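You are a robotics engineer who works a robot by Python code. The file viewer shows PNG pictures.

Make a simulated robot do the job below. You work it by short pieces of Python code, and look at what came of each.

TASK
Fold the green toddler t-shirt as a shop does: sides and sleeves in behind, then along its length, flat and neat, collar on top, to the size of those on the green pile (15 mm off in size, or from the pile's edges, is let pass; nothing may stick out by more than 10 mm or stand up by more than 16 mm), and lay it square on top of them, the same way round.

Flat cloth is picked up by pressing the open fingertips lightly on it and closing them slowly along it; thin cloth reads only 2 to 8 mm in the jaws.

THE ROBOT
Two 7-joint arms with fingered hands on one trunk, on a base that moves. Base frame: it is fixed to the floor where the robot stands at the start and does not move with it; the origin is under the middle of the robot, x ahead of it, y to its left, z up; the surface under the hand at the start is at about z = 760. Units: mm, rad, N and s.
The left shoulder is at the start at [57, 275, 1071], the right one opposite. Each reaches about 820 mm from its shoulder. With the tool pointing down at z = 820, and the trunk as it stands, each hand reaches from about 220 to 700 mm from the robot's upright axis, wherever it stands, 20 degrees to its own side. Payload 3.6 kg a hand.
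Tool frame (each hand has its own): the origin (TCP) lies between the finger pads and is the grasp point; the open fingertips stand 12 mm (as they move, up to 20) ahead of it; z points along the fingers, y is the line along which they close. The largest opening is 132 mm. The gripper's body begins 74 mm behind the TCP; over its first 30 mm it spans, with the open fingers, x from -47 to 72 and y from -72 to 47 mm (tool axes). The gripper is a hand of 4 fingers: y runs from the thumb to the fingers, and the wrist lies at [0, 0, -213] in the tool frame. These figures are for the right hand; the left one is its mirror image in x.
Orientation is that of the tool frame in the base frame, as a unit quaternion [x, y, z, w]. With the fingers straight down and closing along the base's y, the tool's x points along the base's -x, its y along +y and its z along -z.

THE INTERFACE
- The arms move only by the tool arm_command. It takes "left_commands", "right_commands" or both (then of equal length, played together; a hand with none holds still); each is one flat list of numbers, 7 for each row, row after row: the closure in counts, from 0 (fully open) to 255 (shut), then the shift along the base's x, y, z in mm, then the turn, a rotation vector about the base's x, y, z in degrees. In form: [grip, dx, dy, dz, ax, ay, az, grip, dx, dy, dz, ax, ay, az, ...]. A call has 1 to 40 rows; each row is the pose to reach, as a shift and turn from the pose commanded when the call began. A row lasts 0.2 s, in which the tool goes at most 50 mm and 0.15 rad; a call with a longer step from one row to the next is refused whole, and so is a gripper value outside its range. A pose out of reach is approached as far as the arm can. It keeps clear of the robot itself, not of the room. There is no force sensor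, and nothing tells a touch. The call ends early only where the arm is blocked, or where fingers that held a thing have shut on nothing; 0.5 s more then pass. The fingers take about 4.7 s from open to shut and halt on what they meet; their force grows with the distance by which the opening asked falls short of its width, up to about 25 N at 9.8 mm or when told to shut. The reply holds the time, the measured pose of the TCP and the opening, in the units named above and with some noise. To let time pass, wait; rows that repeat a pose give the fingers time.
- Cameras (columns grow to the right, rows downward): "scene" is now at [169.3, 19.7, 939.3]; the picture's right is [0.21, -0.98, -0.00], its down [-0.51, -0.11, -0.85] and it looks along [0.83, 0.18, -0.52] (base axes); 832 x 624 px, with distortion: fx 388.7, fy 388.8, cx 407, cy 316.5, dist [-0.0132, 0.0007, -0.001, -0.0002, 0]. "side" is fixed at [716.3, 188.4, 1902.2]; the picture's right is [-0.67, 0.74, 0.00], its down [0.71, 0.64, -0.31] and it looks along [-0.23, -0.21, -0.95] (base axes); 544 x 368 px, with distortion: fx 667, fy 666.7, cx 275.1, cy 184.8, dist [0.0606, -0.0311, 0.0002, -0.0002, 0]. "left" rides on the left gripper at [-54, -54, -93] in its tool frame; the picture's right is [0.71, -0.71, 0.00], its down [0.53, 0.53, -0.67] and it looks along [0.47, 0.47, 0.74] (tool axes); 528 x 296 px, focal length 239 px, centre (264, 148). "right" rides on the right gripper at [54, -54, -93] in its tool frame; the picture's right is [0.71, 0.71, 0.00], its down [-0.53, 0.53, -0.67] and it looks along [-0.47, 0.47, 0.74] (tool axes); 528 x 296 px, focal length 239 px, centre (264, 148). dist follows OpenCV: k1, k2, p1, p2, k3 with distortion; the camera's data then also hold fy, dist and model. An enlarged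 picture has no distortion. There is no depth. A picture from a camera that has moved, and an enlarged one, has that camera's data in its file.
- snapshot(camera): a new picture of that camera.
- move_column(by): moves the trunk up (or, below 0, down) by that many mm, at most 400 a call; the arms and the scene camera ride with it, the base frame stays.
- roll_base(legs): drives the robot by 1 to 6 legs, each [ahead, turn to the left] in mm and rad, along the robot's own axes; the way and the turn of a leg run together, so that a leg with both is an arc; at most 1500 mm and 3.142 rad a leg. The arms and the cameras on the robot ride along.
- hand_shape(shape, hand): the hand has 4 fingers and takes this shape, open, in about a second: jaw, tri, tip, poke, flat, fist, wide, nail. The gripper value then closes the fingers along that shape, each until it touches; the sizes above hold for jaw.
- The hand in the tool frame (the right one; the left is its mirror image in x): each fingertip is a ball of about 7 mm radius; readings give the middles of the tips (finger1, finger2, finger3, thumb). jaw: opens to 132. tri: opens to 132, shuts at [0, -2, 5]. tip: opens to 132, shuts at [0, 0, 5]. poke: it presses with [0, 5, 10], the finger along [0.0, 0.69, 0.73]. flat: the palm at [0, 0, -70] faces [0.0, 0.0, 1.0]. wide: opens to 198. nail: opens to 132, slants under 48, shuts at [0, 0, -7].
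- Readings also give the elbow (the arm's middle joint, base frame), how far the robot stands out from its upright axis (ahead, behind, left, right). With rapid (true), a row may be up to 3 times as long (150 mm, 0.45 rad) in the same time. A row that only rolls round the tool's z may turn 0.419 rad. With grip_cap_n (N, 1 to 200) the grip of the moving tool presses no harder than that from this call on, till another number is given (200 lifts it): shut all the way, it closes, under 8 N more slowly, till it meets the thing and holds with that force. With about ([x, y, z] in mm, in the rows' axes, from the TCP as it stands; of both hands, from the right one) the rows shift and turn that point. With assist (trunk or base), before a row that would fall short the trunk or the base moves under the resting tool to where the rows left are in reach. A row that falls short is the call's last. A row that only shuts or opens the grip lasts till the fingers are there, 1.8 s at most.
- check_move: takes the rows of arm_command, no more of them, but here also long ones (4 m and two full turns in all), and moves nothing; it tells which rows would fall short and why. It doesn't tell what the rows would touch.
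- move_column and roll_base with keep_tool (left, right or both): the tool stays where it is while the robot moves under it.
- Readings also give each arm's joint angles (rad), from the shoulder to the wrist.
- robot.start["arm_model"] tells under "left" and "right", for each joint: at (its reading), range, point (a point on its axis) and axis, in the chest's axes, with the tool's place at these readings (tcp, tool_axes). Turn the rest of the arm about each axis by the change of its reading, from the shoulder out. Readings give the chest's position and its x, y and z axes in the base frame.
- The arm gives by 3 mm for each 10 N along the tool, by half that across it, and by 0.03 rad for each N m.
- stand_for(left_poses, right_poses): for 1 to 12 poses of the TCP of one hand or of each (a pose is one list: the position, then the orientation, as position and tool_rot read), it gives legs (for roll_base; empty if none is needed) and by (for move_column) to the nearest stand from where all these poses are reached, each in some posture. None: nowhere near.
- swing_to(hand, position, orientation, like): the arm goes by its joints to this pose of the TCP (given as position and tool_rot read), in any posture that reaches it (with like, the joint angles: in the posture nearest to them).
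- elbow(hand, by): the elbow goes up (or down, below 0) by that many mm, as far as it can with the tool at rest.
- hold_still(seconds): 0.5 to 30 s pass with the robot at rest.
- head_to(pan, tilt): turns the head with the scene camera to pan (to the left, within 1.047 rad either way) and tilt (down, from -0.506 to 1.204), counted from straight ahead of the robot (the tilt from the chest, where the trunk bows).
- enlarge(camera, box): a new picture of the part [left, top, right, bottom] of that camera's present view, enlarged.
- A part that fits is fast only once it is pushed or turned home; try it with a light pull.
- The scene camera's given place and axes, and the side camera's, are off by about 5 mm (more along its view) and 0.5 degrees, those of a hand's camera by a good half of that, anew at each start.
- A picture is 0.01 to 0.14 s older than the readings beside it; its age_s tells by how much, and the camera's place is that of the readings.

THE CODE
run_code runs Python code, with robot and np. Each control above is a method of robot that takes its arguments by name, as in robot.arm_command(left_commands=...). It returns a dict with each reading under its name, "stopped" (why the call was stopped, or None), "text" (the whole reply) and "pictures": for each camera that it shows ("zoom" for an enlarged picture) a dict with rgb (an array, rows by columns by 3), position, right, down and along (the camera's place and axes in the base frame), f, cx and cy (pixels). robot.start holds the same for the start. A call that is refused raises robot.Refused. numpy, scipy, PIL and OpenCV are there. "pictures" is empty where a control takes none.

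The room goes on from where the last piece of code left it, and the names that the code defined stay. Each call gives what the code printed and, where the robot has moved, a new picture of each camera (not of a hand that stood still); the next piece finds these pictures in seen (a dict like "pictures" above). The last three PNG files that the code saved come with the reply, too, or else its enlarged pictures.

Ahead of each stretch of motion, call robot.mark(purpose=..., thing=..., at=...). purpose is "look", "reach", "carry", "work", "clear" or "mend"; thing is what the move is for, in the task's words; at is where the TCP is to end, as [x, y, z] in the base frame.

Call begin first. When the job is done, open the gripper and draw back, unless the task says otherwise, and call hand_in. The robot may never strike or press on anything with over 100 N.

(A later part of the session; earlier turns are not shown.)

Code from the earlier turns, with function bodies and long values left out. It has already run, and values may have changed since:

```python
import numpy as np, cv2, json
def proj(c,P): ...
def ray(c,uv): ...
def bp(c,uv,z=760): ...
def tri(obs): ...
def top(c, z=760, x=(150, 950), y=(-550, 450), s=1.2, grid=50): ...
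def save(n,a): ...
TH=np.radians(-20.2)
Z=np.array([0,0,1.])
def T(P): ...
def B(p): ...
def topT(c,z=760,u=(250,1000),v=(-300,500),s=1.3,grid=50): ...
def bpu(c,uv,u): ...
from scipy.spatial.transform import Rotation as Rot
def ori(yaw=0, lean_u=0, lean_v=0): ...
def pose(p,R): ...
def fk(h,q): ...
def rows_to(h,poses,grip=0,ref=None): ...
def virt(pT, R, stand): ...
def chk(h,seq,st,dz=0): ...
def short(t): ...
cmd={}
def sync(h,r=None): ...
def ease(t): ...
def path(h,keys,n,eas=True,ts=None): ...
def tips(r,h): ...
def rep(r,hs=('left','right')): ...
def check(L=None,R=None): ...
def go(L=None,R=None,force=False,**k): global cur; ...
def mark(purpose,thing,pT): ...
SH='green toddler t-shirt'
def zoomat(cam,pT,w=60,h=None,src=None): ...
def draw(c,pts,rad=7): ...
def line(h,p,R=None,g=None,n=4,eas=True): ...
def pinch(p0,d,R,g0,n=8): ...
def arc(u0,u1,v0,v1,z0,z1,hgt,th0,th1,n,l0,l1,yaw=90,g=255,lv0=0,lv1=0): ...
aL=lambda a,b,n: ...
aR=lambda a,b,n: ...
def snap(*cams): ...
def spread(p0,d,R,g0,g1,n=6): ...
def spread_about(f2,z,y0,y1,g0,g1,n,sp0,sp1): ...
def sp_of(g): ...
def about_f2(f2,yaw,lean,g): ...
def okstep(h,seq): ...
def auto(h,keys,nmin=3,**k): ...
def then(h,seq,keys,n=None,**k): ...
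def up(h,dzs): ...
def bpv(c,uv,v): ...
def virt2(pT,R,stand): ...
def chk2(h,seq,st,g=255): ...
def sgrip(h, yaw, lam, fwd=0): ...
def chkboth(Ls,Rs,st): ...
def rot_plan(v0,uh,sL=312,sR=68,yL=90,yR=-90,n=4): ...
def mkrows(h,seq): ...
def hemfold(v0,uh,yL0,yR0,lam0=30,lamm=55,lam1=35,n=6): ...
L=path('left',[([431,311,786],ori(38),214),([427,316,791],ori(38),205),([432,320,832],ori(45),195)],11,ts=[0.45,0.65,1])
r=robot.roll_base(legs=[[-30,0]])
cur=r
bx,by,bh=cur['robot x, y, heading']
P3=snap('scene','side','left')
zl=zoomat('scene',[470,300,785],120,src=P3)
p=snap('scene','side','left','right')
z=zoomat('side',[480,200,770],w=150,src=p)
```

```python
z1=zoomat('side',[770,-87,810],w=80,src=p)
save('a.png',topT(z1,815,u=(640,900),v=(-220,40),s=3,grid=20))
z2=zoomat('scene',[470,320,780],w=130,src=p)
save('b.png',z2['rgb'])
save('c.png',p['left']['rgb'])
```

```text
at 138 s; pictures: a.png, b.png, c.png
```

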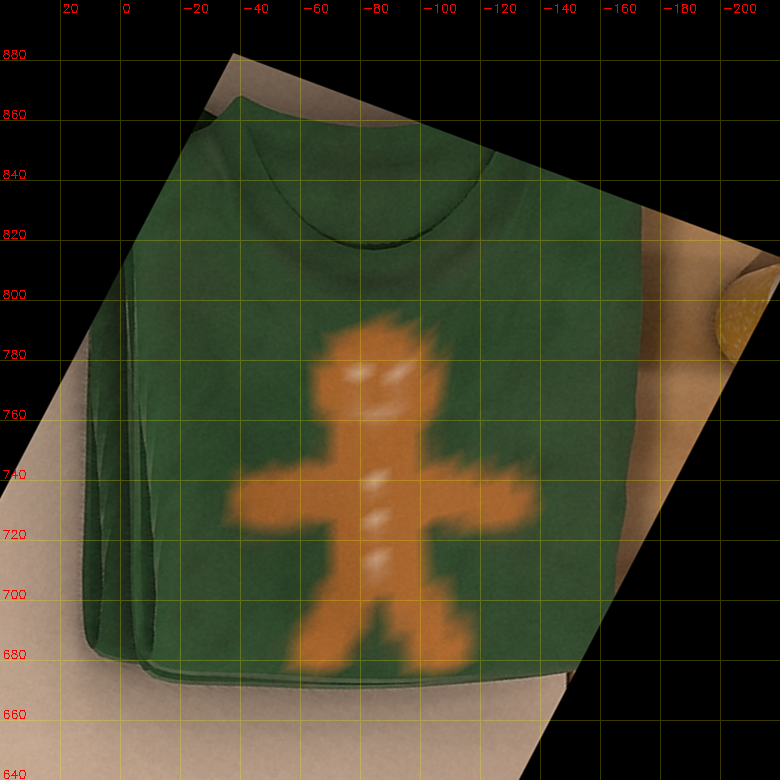

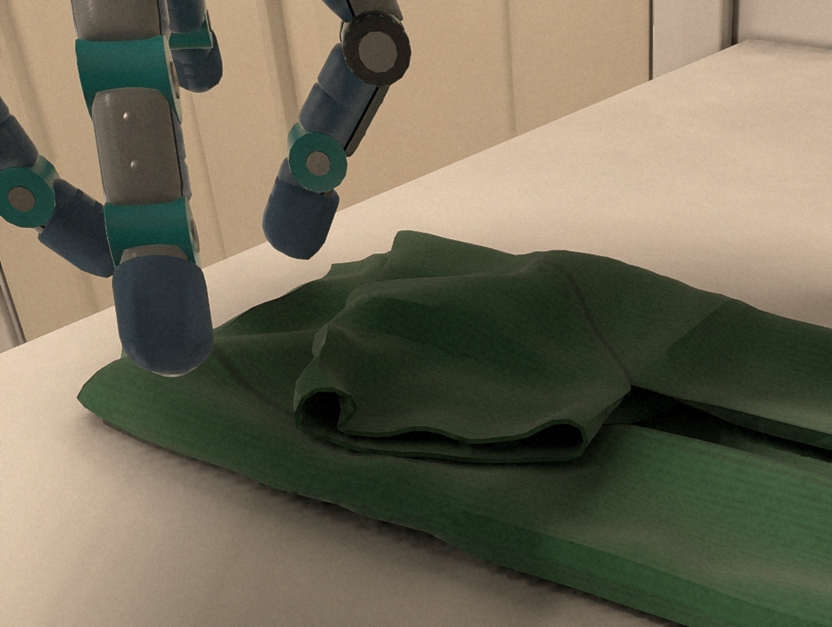

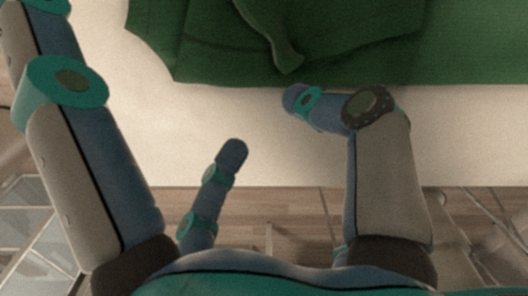

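```python
mark('reach',SH,[467,322,812])
n=32
Rs=path('right',[([430,-90,880],ori(0),120),([468,85,812],ori(-90),39)],n)
Ls=path('left',[([467,324,818],ori(90),39)],14)
Ls=[cmd['left']]*(n-14)+Ls
print(okstep('right',Rs),okstep('left',Ls))
r=go(Ls,Rs)
```

```text
True True
stopped: None t 145.4
left tcp [467.8 323.9 817.5] err [ 0.8 -0.1 -0.5] rot err 0.005 gap 109.2 
   f2 [405.  323.6 812.5] th [529.3 324.5 812.2] tool [0.2, 62.8, 5.3] [-0.5, -61.5, 5.0] 
   q [1.96, 1.052, -2.086, 1.873, -1.253, 0.972, 0.869] elbow [ 289.4  491.  1188. ]
right tcp [469.1  85.3 810.9] err [ 1.1  0.3 -1.1] rot err 0.006 gap 111.5 
   f2 [531.4  85.4 805. ] th [407.   83.7 805.4] tool [-0.2, 62.3, 5.7] [-1.3, -62.1, 5.7] 
   q [1.703, 0.394, -1.497, 1.525, 1.662, -1.356, 1.567] elbow [ 439.8 -196.1 1084.9]
at 145 s; pictures: scene, right, left, side
```

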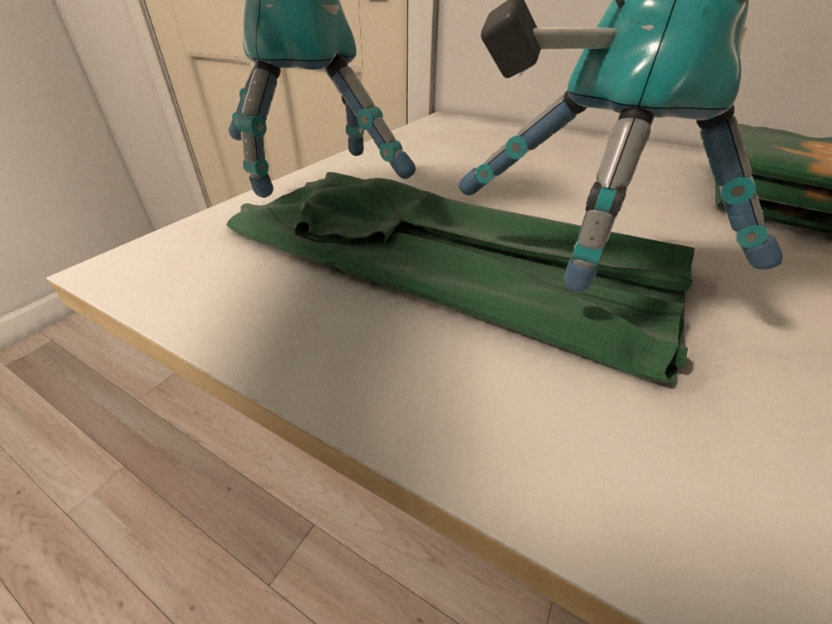

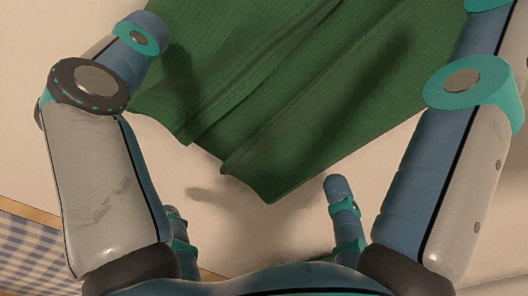

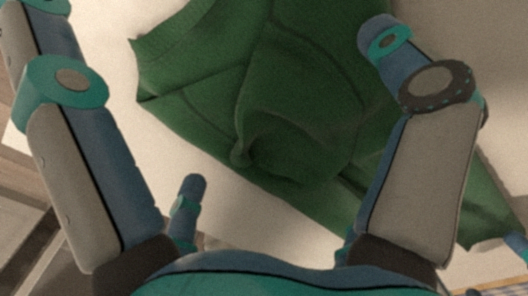

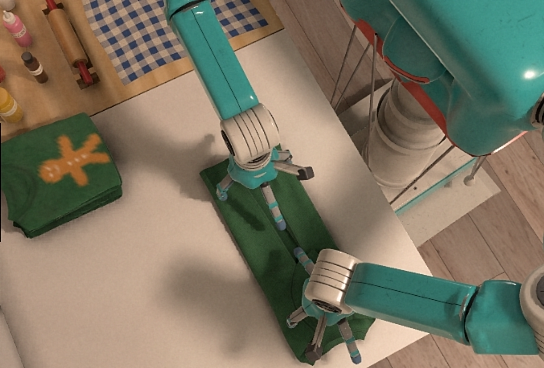

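```python
def ovl(c,z,u,v,s,pts):
    im=topT(c,z,u=u,v=v,s=s,grid=20)
    for q in pts: cv2.circle(im,(int((v[1]-q[1])*s),int((u[1]-q[0])*s)),int(7*s),(255,0,255),1)
    return im
tl=tips(r,'left');tr=tips(r,'right');print(tl,tr)
save('a.png',ovl(seen['left'],768,(360,600),(200,440),3,tl))
save('b.png',ovl(seen['right'],768,(360,600),(-30,210),3,tr))
```

```text
[[468.3 420.7 828.3]
 [405.  323.6 812.5]
 [468.4 229.  825.8]
 [529.3 324.5 812.2]] [[468.8 181.5 820.7]
 [531.4  85.4 805. ]
 [469.7  -4.8 815. ]
 [407.   83.7 805.4]]
at 145 s; pictures: a.png, b.png
```

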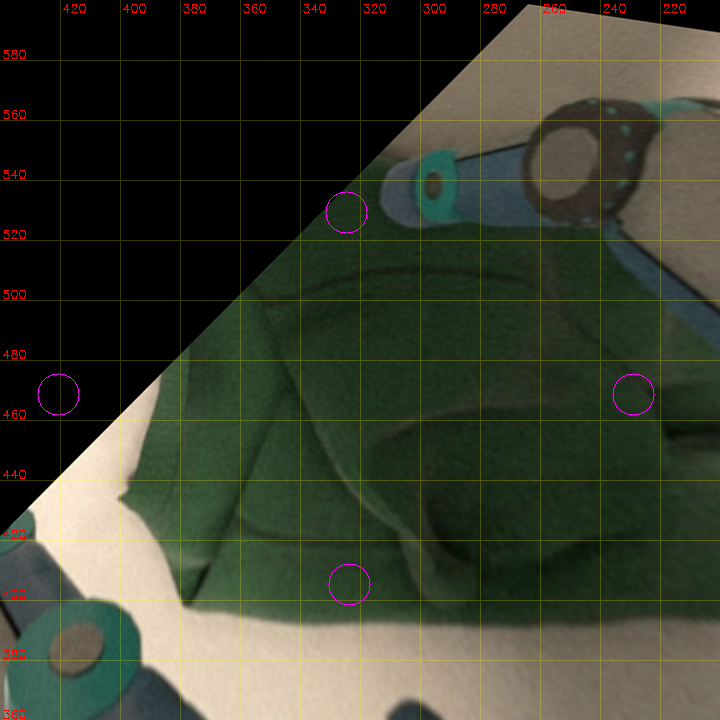

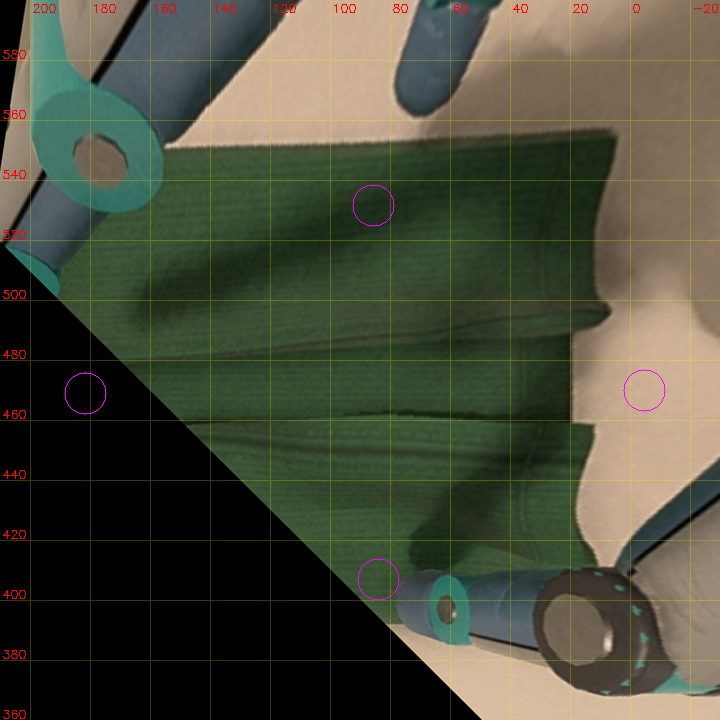

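```python
mark('work',SH,[466,326,776.4])
Ls=path('left',[([466.5,326,790],ori(90,0.4),39),([466,326,776.4],ori(90,0.4),39)],7,ts=[0.45,1])
Rs=path('right',[([466.5,85,790],ori(-90,0.4),39),([466.5,85,777.0],ori(-90,0.4),39)],7,ts=[0.45,1])
r=go(Ls,Rs)
print(tips(r,'left'),tips(r,'right'))
save('a.png',zoomat('scene',[470,320,780],w=130)['rgb'])
save('b.png',zoomat('scene',[470,85,770],w=170)['rgb'])
```

```text
stopped: None t 147.3
left tcp [467.1 325.5 776.8] err [ 1.1 -0.5  0.4] rot err 0.006 gap 109.6 
   f2 [403.7 325.4 771.6] th [528.6 326.1 771.9] tool [0.0, 63.4, 5.1] [-0.5, -61.5, 5.0] 
   q [1.883, 1.007, -2.11, 1.857, -1.335, 0.894, 0.913] elbow [ 302.5  487.5 1166.9]
right tcp [467.4  84.9 776.9] err [ 0.9 -0.1 -0.1] rot err 0.006 gap 111.2 
   f2 [529.6  86.  772.2] th [405.8  84.3 771.3] tool [0.8, 62.1, 5.3] [-0.3, -61.7, 5.0] 
   q [1.669, 0.367, -1.557, 1.517, 1.613, -1.293, 1.583] elbow [ 439.4 -192.1 1070. ]
[[467.6 422.3 787.8]
 [403.7 325.4 771.6]
 [467.7 230.6 784.9]
 [528.6 326.1 771.9]] [[467.  181.2 786.5]
 [529.6  86.  772.2]
 [468.   -5.2 781.2]
 [405.8  84.3 771.3]]
at 147 s; pictures: scene, right, left, side, a.png, b.png
```

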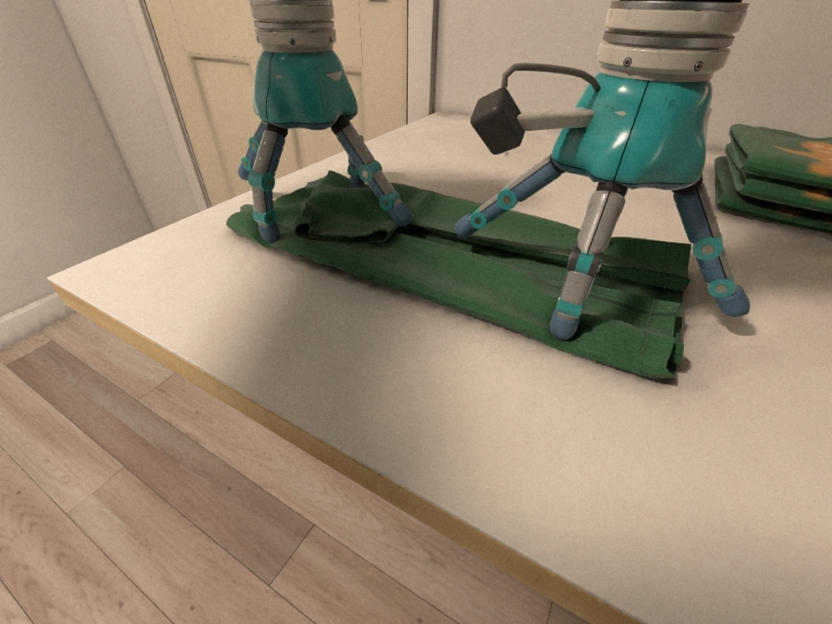

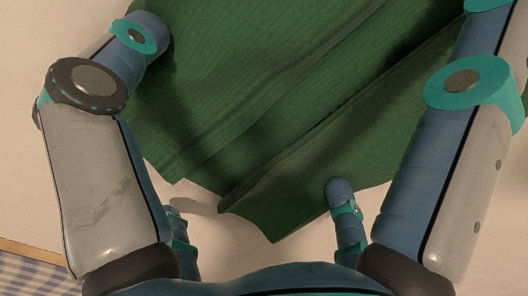

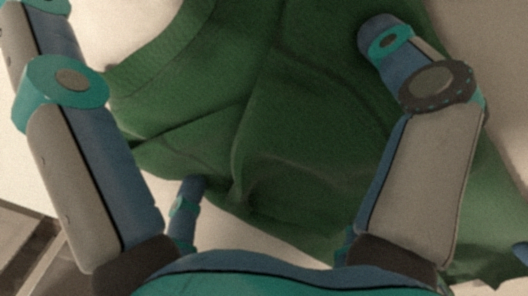

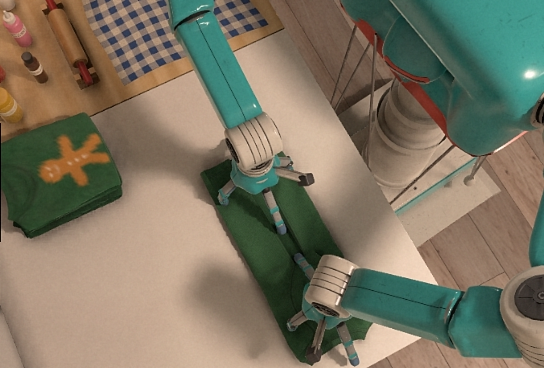

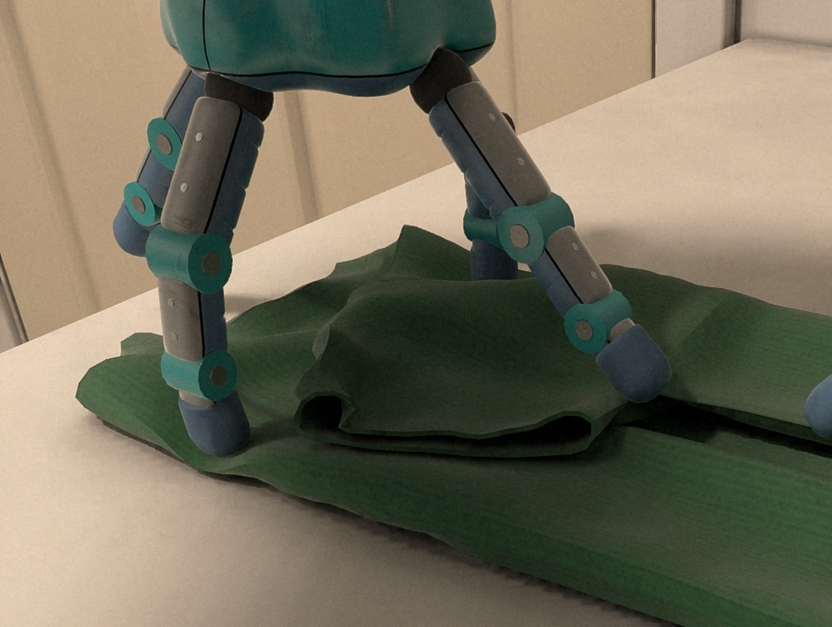

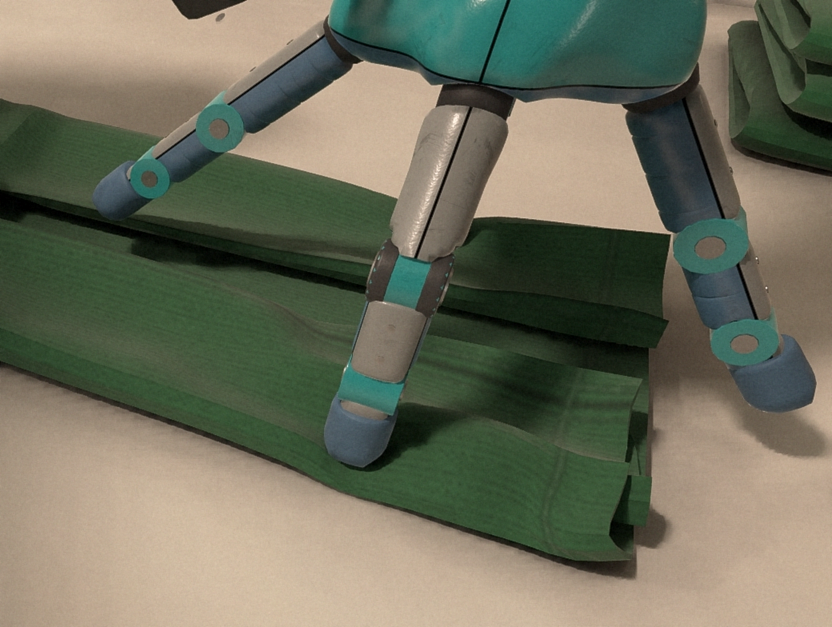

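```python
mark('work',SH,[474,327,776.4])
Ls=spread(cmd['left'][0],[8,1,0],cmd['left'][1],39,7,6)
Rs=spread(cmd['right'][0],[7.5,-1.5,0],cmd['right'][1],39,10,6)
r=go(Ls,Rs)
print(tips(r,'left'),tips(r,'right'))
save('a.png',zoomat('scene',[470,320,780],w=130)['rgb'])
z=zoomat('side',[480,200,770],w=150)
save('b.png',topT(z,768,u=(330,630),v=(-30,450),s=2,grid=20))
```

```text
stopped: None t 149.1
left tcp [475.1 326.7 776.8] err [ 1.1 -0.3  0.4] rot err 0.005 gap 131.0 
   f2 [402.1 326.9 771.3] th [546.4 327.  772.4] tool [-0.2, 73.0, 5.1] [-0.1, -71.3, 4.8] 
   q [1.874, 0.998, -2.1, 1.824, -1.319, 0.902, 0.885] elbow [ 304.7  486.3 1164.2]
right tcp [474.6  83.5 776.4] err [ 0.6 -0.  -0.6] rot err 0.006 gap 126.0 
   f2 [546.9  83.5 771.6] th [403.9  82.9 771.4] tool [-0.3, 72.3, 5.5] [-0.3, -70.7, 4.3] 
   q [1.665, 0.368, -1.553, 1.494, 1.616, -1.297, 1.557] elbow [ 439.6 -193.1 1068. ]
[[475.5 423.5 787.9]
 [402.1 326.9 771.3]
 [475.6 231.8 784.8]
 [546.4 327.  772.4]] [[474.1 179.7 786. ]
 [546.9  83.5 771.6]
 [475.1  -6.6 780.7]
 [403.9  82.9 771.4]]
at 149 s; pictures: scene, right, left, side, a.png, b.png
```

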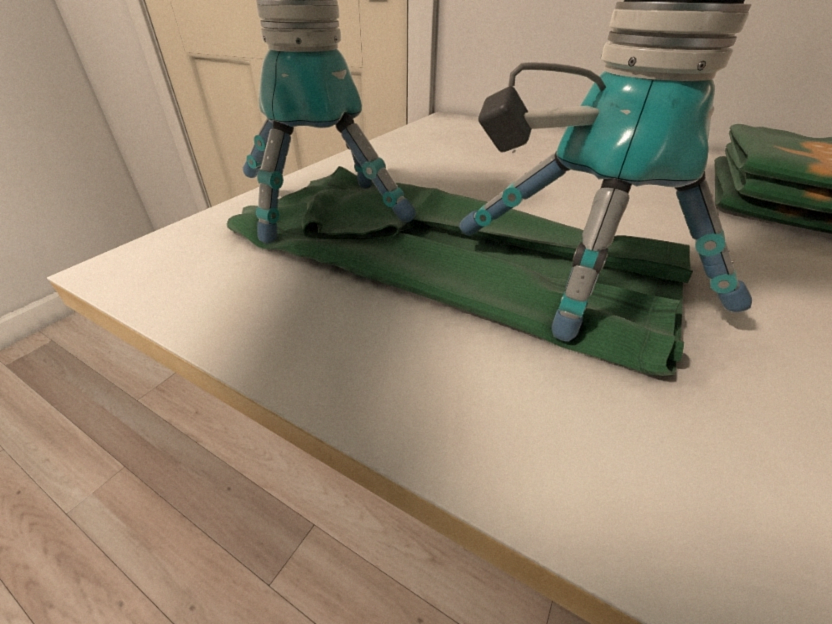

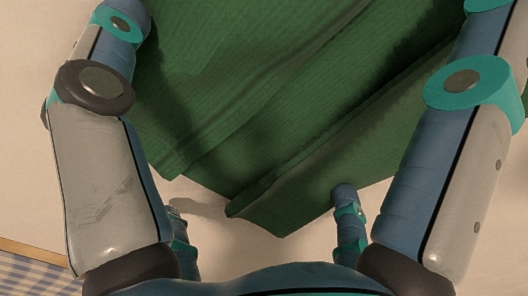

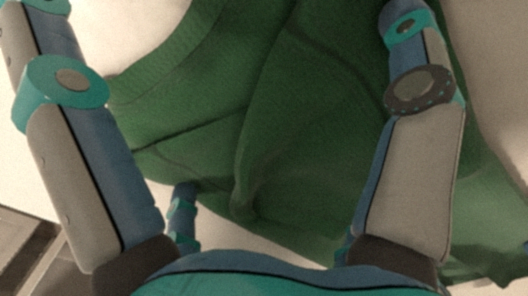

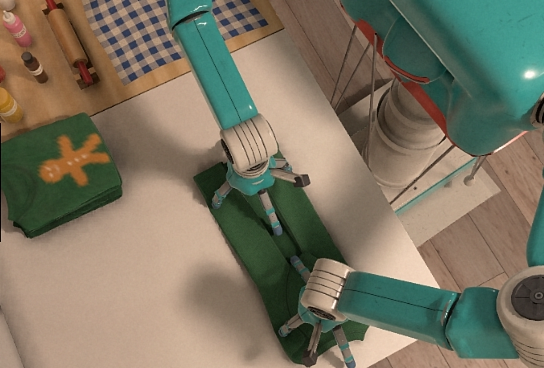

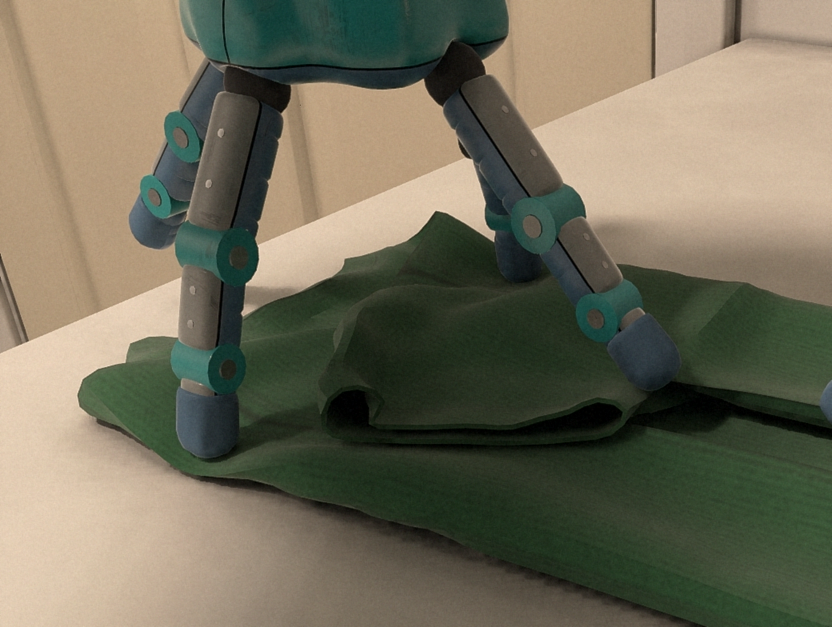

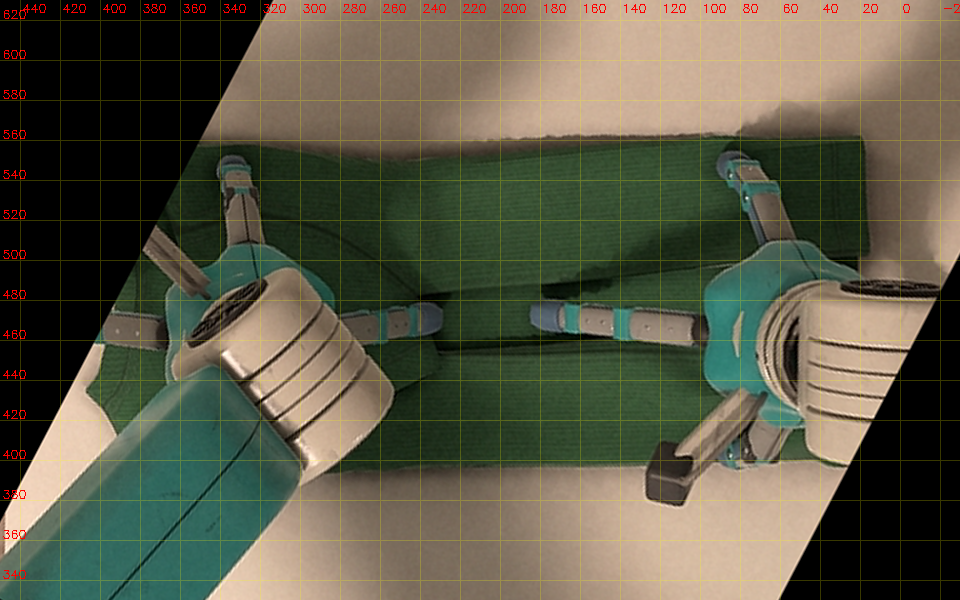

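```python
def rotseq(v0,uR,k0,k1,n,sep1=248,eas=True,pL=None,pR=None):
    c0=(PL0[:2]+PR0[:2])/2;sep0=np.linalg.norm(PL0[:2]-PR0[:2]);c1=np.array([uR-sep1/2,v0])
    s=np.arange(1,n+1)/n
    if eas: s=0.6*ease(s)+0.4*s
    Ls=[];Rs=[]
    for k in k0+(k1-k0)*s:
        a=np.radians(90*k);c=c0+(c1-c0)*k;d=np.array([-np.sin(a),np.cos(a)]);hh=(sep0+(sep1-sep0)*k)/2
        Rz=Rot.from_rotvec(Z*a)
        Ls.append((np.array([*(c+hh*d),PL0[2]]),ori(90+90*k,0),GL0));Rs.append((np.array([*(c-hh*d),PR0[2]]),ori(-90+90*k,0),GR0))
    return Ls,Rs
PL0=cmd['left'][0].copy();PR0=cmd['right'][0].copy();GL0=cmd['left'][2];GR0=cmd['right'][2]
st=(40.3,21.9,6.5)
for v0 in (120,135,150):
    for uh in (650,665,680):
        Ls,Rs=rotseq(v0,uh-65,0,1,4,eas=False)
        a=chkboth(Ls,Rs,st)
        hl,hr=hemfold(v0,uh,180,0)
        Lh=[([uh-300,v0+30,830],ori(180),200),([uh-100,v0+120,830],sgrip('left',180,20),200)];Rh=[([uh-65,v0-40,830],ori(0),200),([uh-20,v0-80,830],sgrip('right',0,20),200)]
        b=chkboth(Ls+Lh+hl,Rs+Rh+hr,st)
        print(v0,uh,a,'|||',b)
```

```text
120 650 ok ||| ok
120 665 ok ||| ok
120 680 right hand: row 4 (row 4: the arm would meet the robot's body; short by 11.0 mm and 0.157 rad ||| right hand: row 4 (row 4: the arm would meet the robot's body; short by 11.0 mm and 0.157 rad
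135 650 ok ||| ok
135 665 right hand: row 4 (row 4: the arm would meet the robot's body; short by 11.0 mm and 0.14 rad ||| right hand: row 4 (row 4: the arm would meet the robot's body; short by 11.0 mm and 0.14 rad
135 680 right hand: row 4 (row 4: the arm is stretched; short by 23.0 mm and 0.279 rad ||| right hand: row 4, 5 (row 4: the arm is stretched; short by 23.0 mm and 0.279 rad
150 650 right hand: row 4 (row 4: the arm would meet the robot's body; short by 13.0 mm and 0.14 rad ||| right hand: row 4 (row 4: the arm would meet the robot's body; short by 13.0 mm and 0.14 rad
150 665 right hand: row 4 (row 4: the arm would meet the robot's body; short by 23.0 mm and 0.279 rad ||| right hand: row 4, 5 (row 4: the arm would meet the robot's body; short by 23.0 mm and 0.279 rad
150 680 right hand: row 4 (row 4: the arm would meet the robot's body; short by 34.0 mm and 0.367 rad; no clear posture reaches the last pose from here; it does with the base 100.0 mm ahead and 0.0 to the left; it does with the tool turned by [0.227, -0.471, 0.0] rad about the base axes ||| right hand: row 4, 5 (row 4: the arm would meet the robot's body; short by 34.0 mm and 0.367 rad
at 149 s; pictures: scene, side
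```

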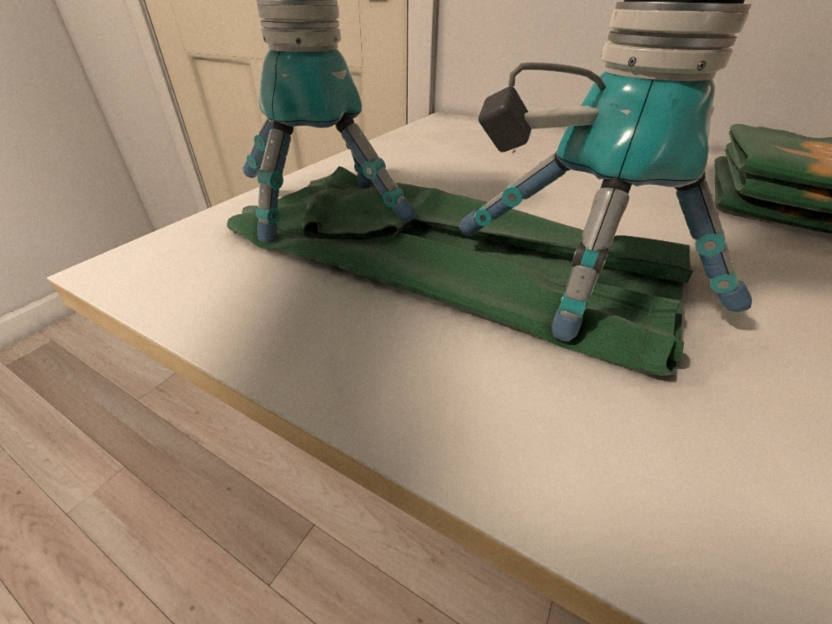

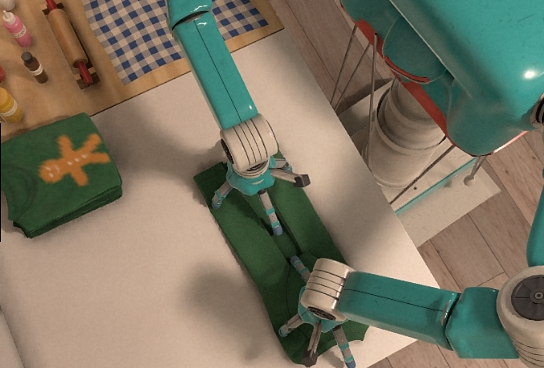

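```python
V0=120;UR=590
Lf,Rf=rotseq(V0,UR,0,1,4,eas=False)
mark('work',SH,Lf[-1][0])
Ls,Rs=rotseq(V0,UR,0,0.33,12)
r=go(Ls,Rs)
z=zoomat('side',[480,180,770],w=170)
save('b.png',topT(z,768,u=(260,700),v=(-60,440),s=2,grid=20))
```

```text
stopped: None t 152.0
left tcp [412.  283.6 776.8] err [1.3 0.1 0.4] rot err 0.007 gap 120.1 
   f2 [354.9 251.  770.9] th [469.9 316.8 772.1] tool [0.2, 65.8, 6.1] [-0.2, -66.7, 4.5] 
   q [1.981, 0.953, -2.183, 2.08, -1.433, 0.808, 1.707] elbow [ 307.8  466.9 1188.9]
right tcp [533.   70.7 777. ] err [ 0.9 -0.   0. ] rot err 0.003 gap 124.4 
   f2 [593.4 105.4 772.1] th [471.7  35.5 772.5] tool [0.3, 69.7, 5.1] [-0.3, -70.7, 4.3] 
   q [1.628, 0.368, -1.517, 1.286, 1.635, -1.332, 0.827] elbow [ 439.6 -196.4 1058.2]
at 152 s; pictures: scene, right, left, side, b.png
```

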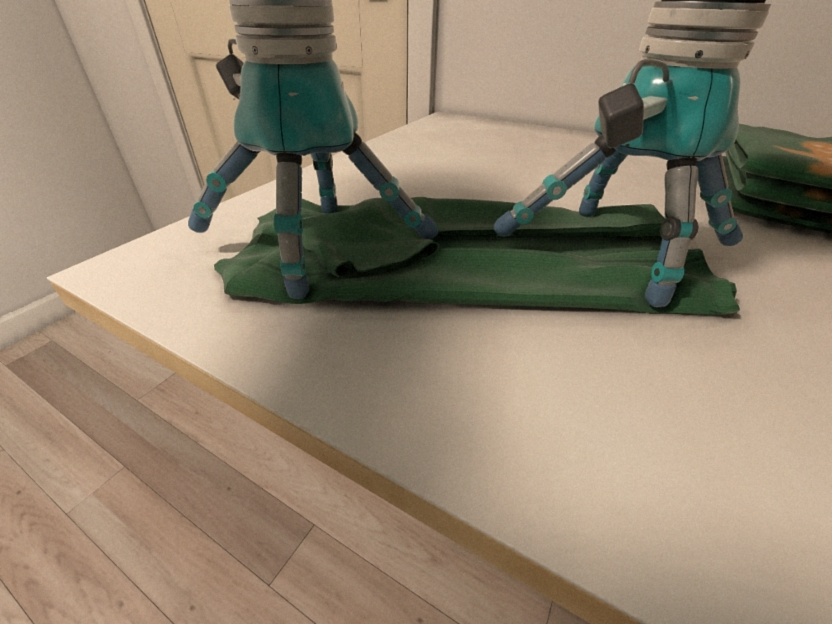

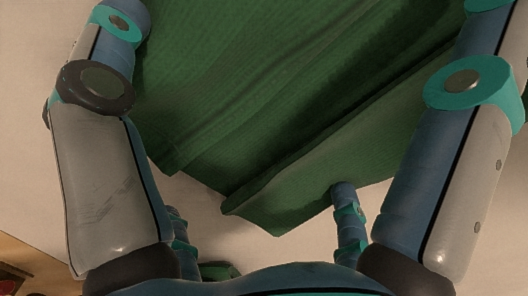

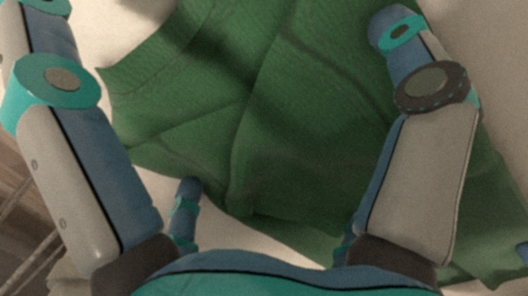

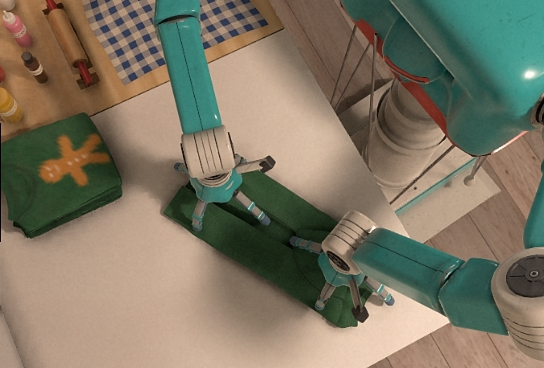

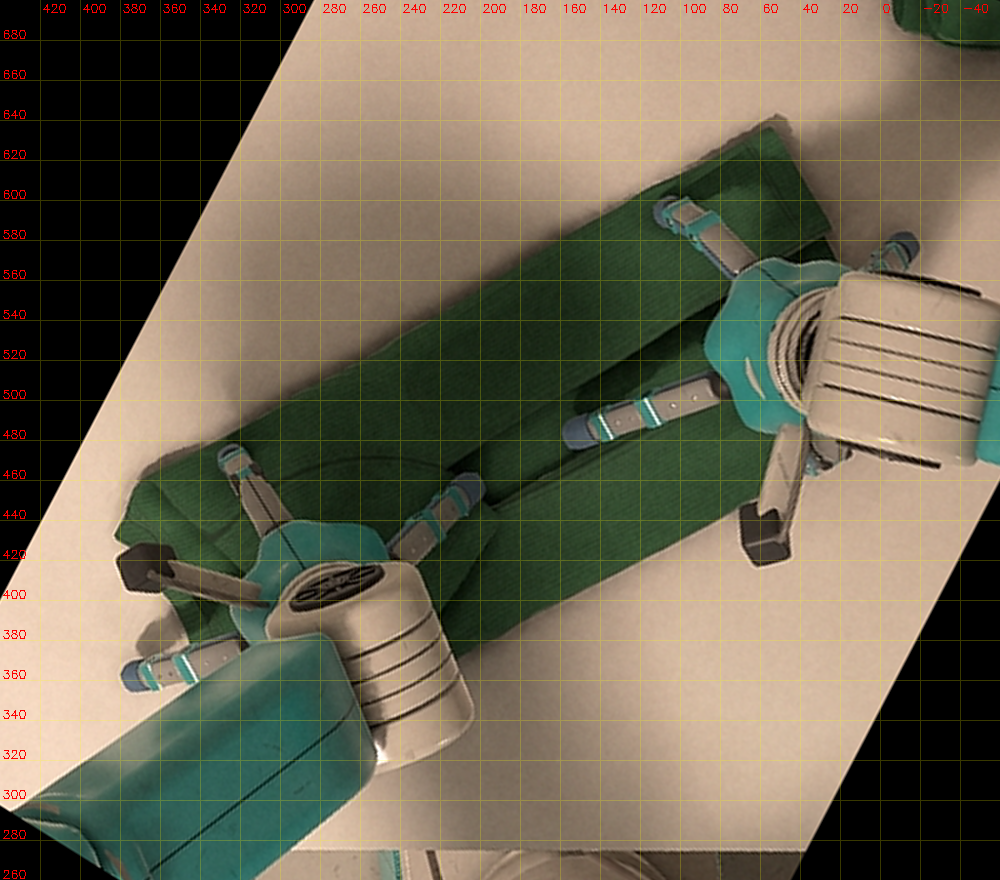

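```python
Ls,Rs=rotseq(V0,UR,0.33,1,22)
Ls=[(p_,R_,max(0,7-3.5*(i+1))) for i,(p_,R_,g_) in enumerate(Ls)]
r=go(Ls,Rs)
z=zoomat('side',[460,120,770],w=170)
save('b.png',topT(z,768,u=(230,720),v=(-60,300),s=2,grid=20))
```

```text
stopped: None t 157.0
left tcp [342.9 120.1 776. ] err [ 0.9  0.1 -0.4] rot err 0.004 gap 131.4 
   f2 [342.9  48.  770.3] th [343.  193.5 770.7] tool [0.2, 72.1, 5.5] [-0.2, -73.4, 5.5] 
   q [2.429, 0.22, -2.344, 2.122, -0.976, 0.304, 3.026] elbow [ 305.5  217.8 1261.2]
right tcp [591.1 120.6 776.6] err [ 1.1  0.6 -0.4] rot err 0.010 gap 126.0 
   f2 [591.2 190.4 772. ] th [591.   50.  771.7] tool [0.3, 69.7, 5.1] [-0.3, -70.7, 4.3] 
   q [1.648, 0.035, -1.464, 0.586, 1.681, -1.398, -0.592] elbow [ 406.4  -99.9 1037.2]
at 157 s; pictures: scene, right, left, side, b.png
```

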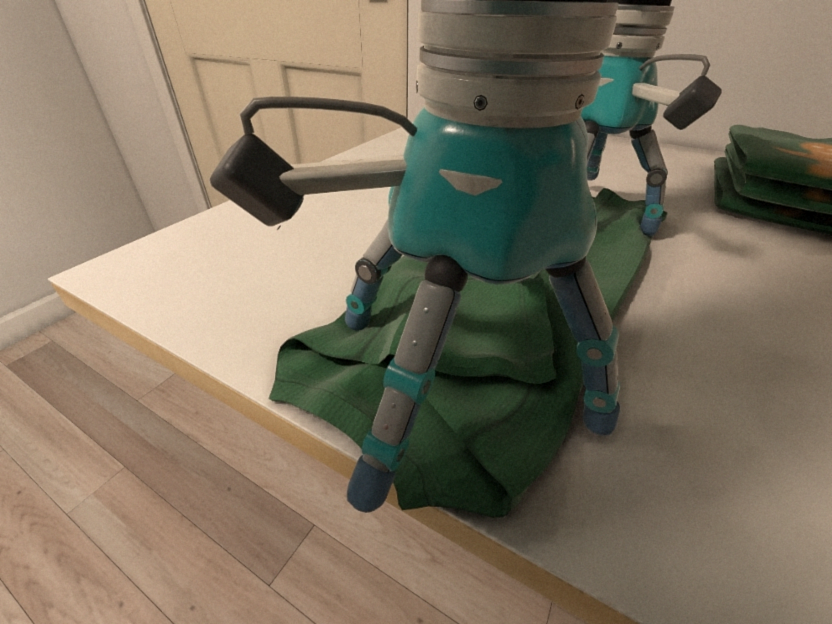

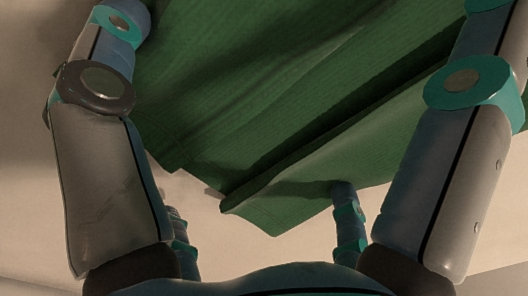

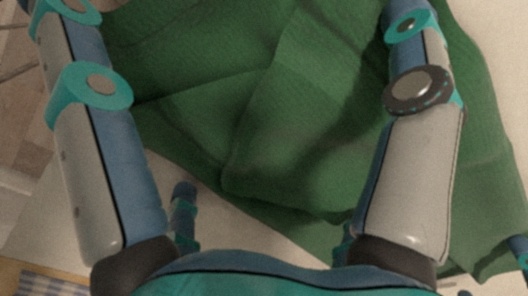

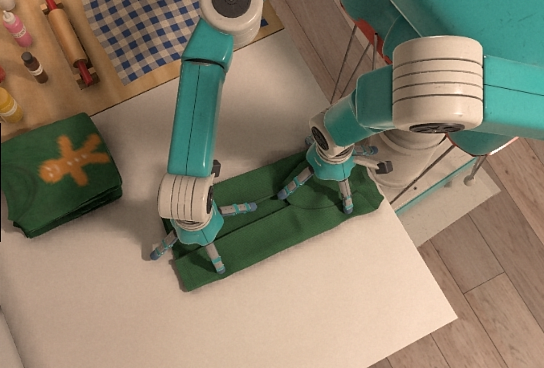

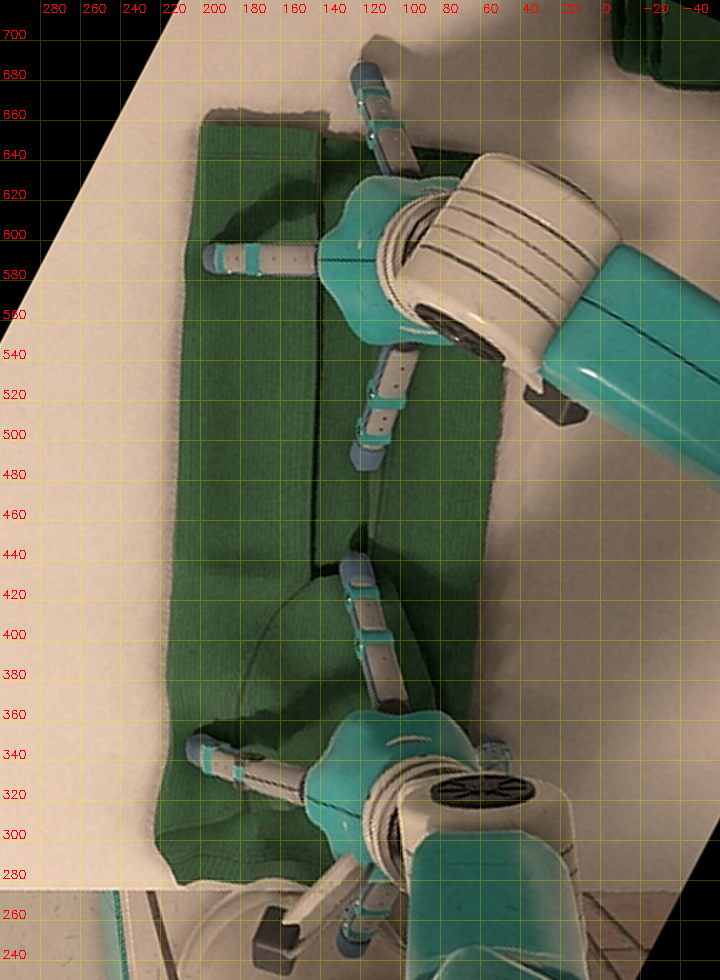

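```python
mark('clear',SH,cmd['left'][0]+[0,0,55])
Ls=up('left',[3,10,24,42,55]);Rs=up('right',[3,10,24,38,45])
Rs=[(p_+[0,-d,0],R_,g_) for (p_,R_,g_),d in zip(Rs,[0,0,0,3,8])]
r=go(Ls,Rs)
z=zoomat('side',[460,120,770],w=150)
save('a.png',topT(z,768,u=(230,720),v=(-60,300),s=2,grid=20))
save('b.png',zoomat('scene',[340,135,775],w=220)['rgb'])
save('c.png',ovl(seen['left'],768,(240,480),(20,260),3,[]))
```

```text
stopped: None t 158.5
left tcp [342.9 119.8 830.9] err [ 0.9 -0.2 -0.5] rot err 0.004 gap 131.4 
   f2 [342.9  47.7 825.2] th [343.5 192.3 826.4] tool [0.2, 72.1, 5.5] [0.3, -72.5, 4.7] 
   q [2.553, 0.333, -2.306, 2.159, -0.723, 0.407, 2.787] elbow [ 276.8  238.1 1301. ]
right tcp [590.5 112.3 822.3] err [0.5 0.3 0.3] rot err 0.005 gap 125.6 
   f2 [590.  182.  817.5] th [591.   41.6 817.7] tool [0.3, 69.7, 5.1] [-0.3, -70.7, 4.3] 
   q [1.71, 0.131, -1.436, 0.726, 1.703, -1.459, -0.541] elbow [ 418.  -119.9 1064.9]
at 158 s; pictures: scene, right, left, side, a.png, b.png, c.png
```

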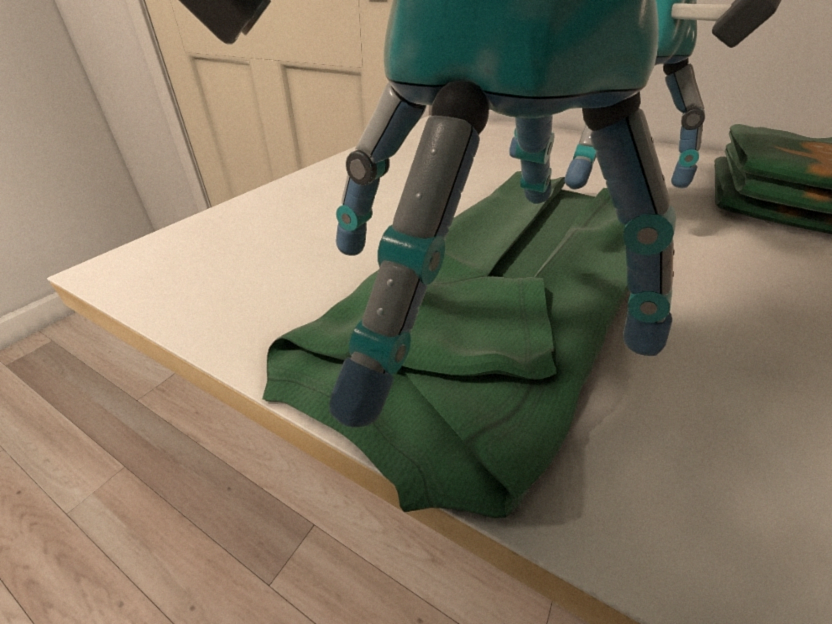

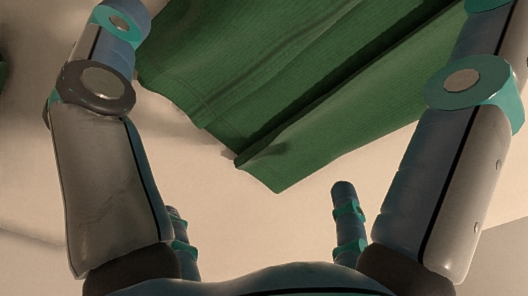

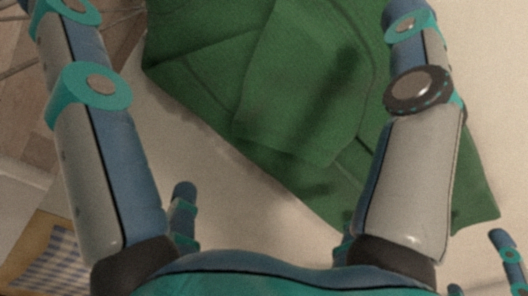

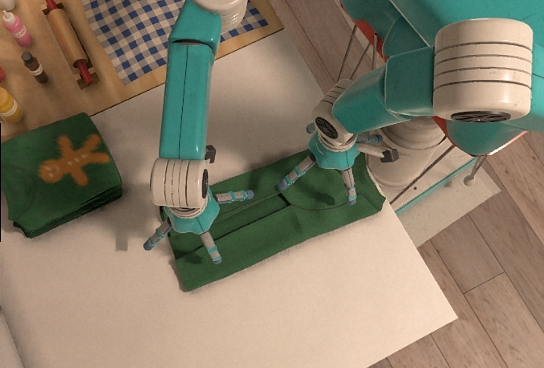

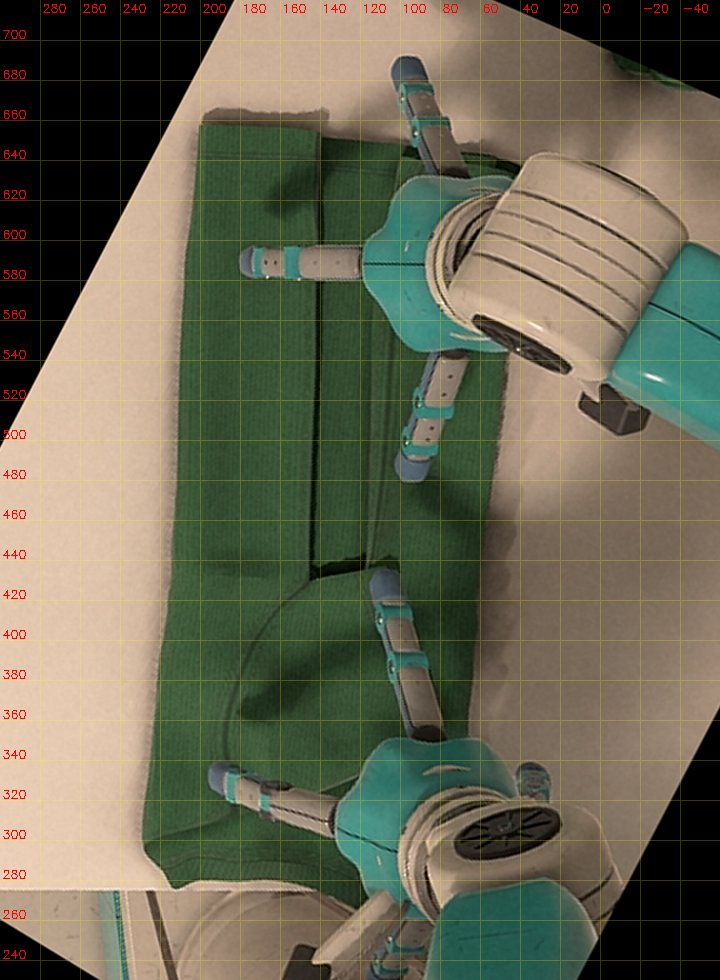

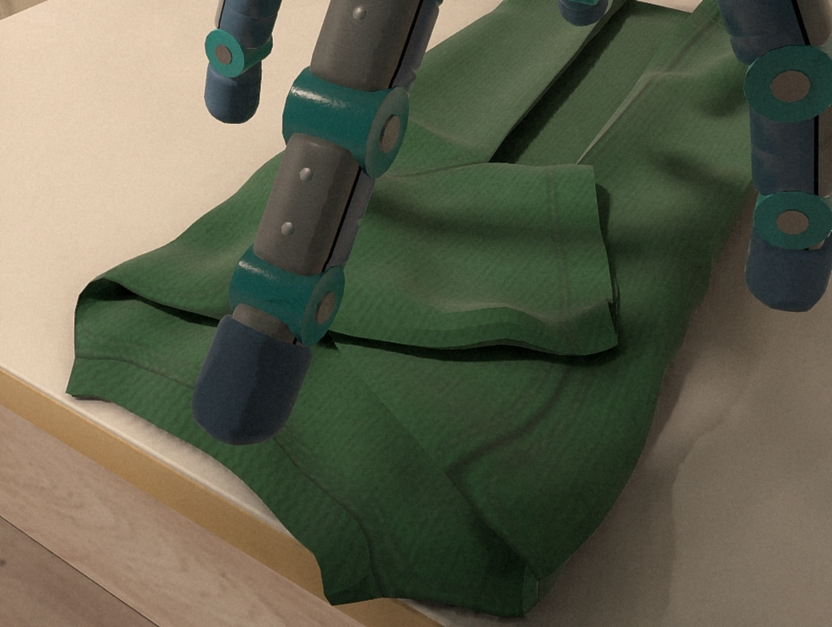

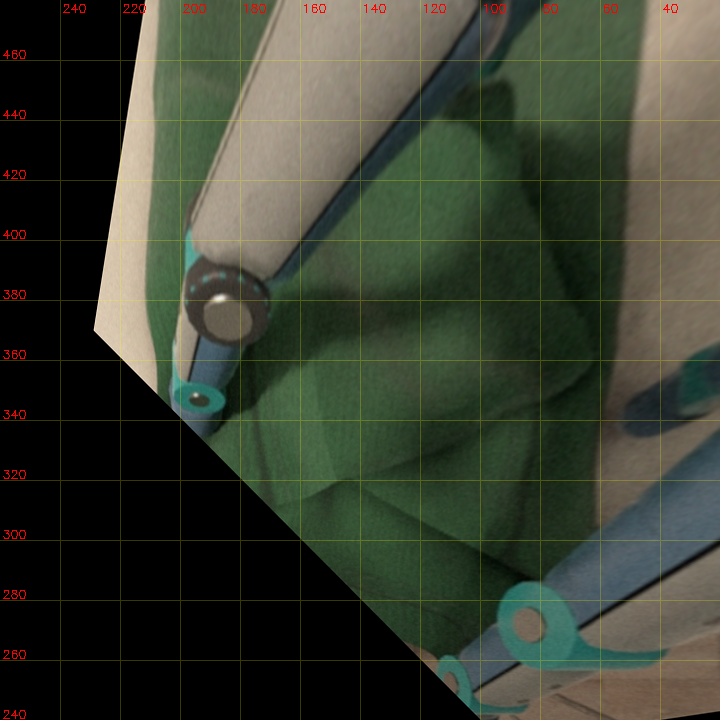

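```python
PHI=-4.7
def SG(h,yaw,lam,phi=None,fwd=0):
    return Rot.from_rotvec(Z*np.radians(PHI if phi is None else phi))*sgrip(h,yaw,lam,fwd)
mark('reach',SH,[638,187,802])
n=21
Ls=path('left',[([450,185,838],SG('left',180,6),110),([638,188,803],SG('left',180,10),207)],n,ts=[0.45,1])
Rs=path('right',[([618,58,812],SG('right',0,8),130),([625,48,803],SG('right',0,10),207)],n,ts=[0.55,1])
Ls=[(p_,R_,207*(i+1)/n) for i,(p_,R_,g_) in enumerate(Ls)]
Rs=[(p_,R_,10+197*(i+1)/n) for i,(p_,R_,g_) in enumerate(Rs)]
print(okstep('left',Ls),okstep('right',Rs))
r=go(Ls,Rs)
if r:
    z=zoomat('side',[460,130,770],w=150)
    save('a.png',topT(z,768,u=(230,720),v=(-60,300),s=2,grid=20))
    tl=tips(r,'left');tr=tips(r,'right');print(tl,tr)
    save('b.png',ovl(seen['left'],768,(540,720),(90,270),4,tl))
    save('c.png',ovl(seen['right'],768,(540,720),(-30,150),4,tr))
```

```text
True True
stopped: None t 163.2
left tcp [639.  187.6 801.8] err [ 1.  -0.4 -1.2] rot err 0.004 gap 25.0 
   f2 [637.5 170.7 799.8] th [640.8 206.  793.4] tool [-0.1, 16.4, 4.9] [0.2, -19.7, 5.1] 
   q [1.808, 0.36, -2.103, 0.737, -0.625, 1.145, 1.829] elbow [ 379.8  314.6 1100.1]
right tcp [626.4  48.4 802.4] err [ 1.4  0.4 -0.6] rot err 0.004 gap 25.4 
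   f2 [627.7  65.8 801.7] th [624.7  31.7 793.9] tool [0.1, 17.1, 3.8] [0.4, -18.0, 5.4] 
   q [1.567, 0.408, -1.37, 0.984, 1.674, -1.299, -0.513] elbow [ 441.9 -213.5 1047. ]
[[543.5 197.5 810.5]
 [637.5 170.7 799.8]
 [734.9 181.5 810.7]
 [640.8 206.  793.4]] [[530.9  53.9 811.3]
 [627.7  65.8 801.7]
 [719.1  39.8 809.9]
 [624.7  31.7 793.9]]
at 163 s; pictures: scene, right, left, side, a.png, b.png, c.png
```

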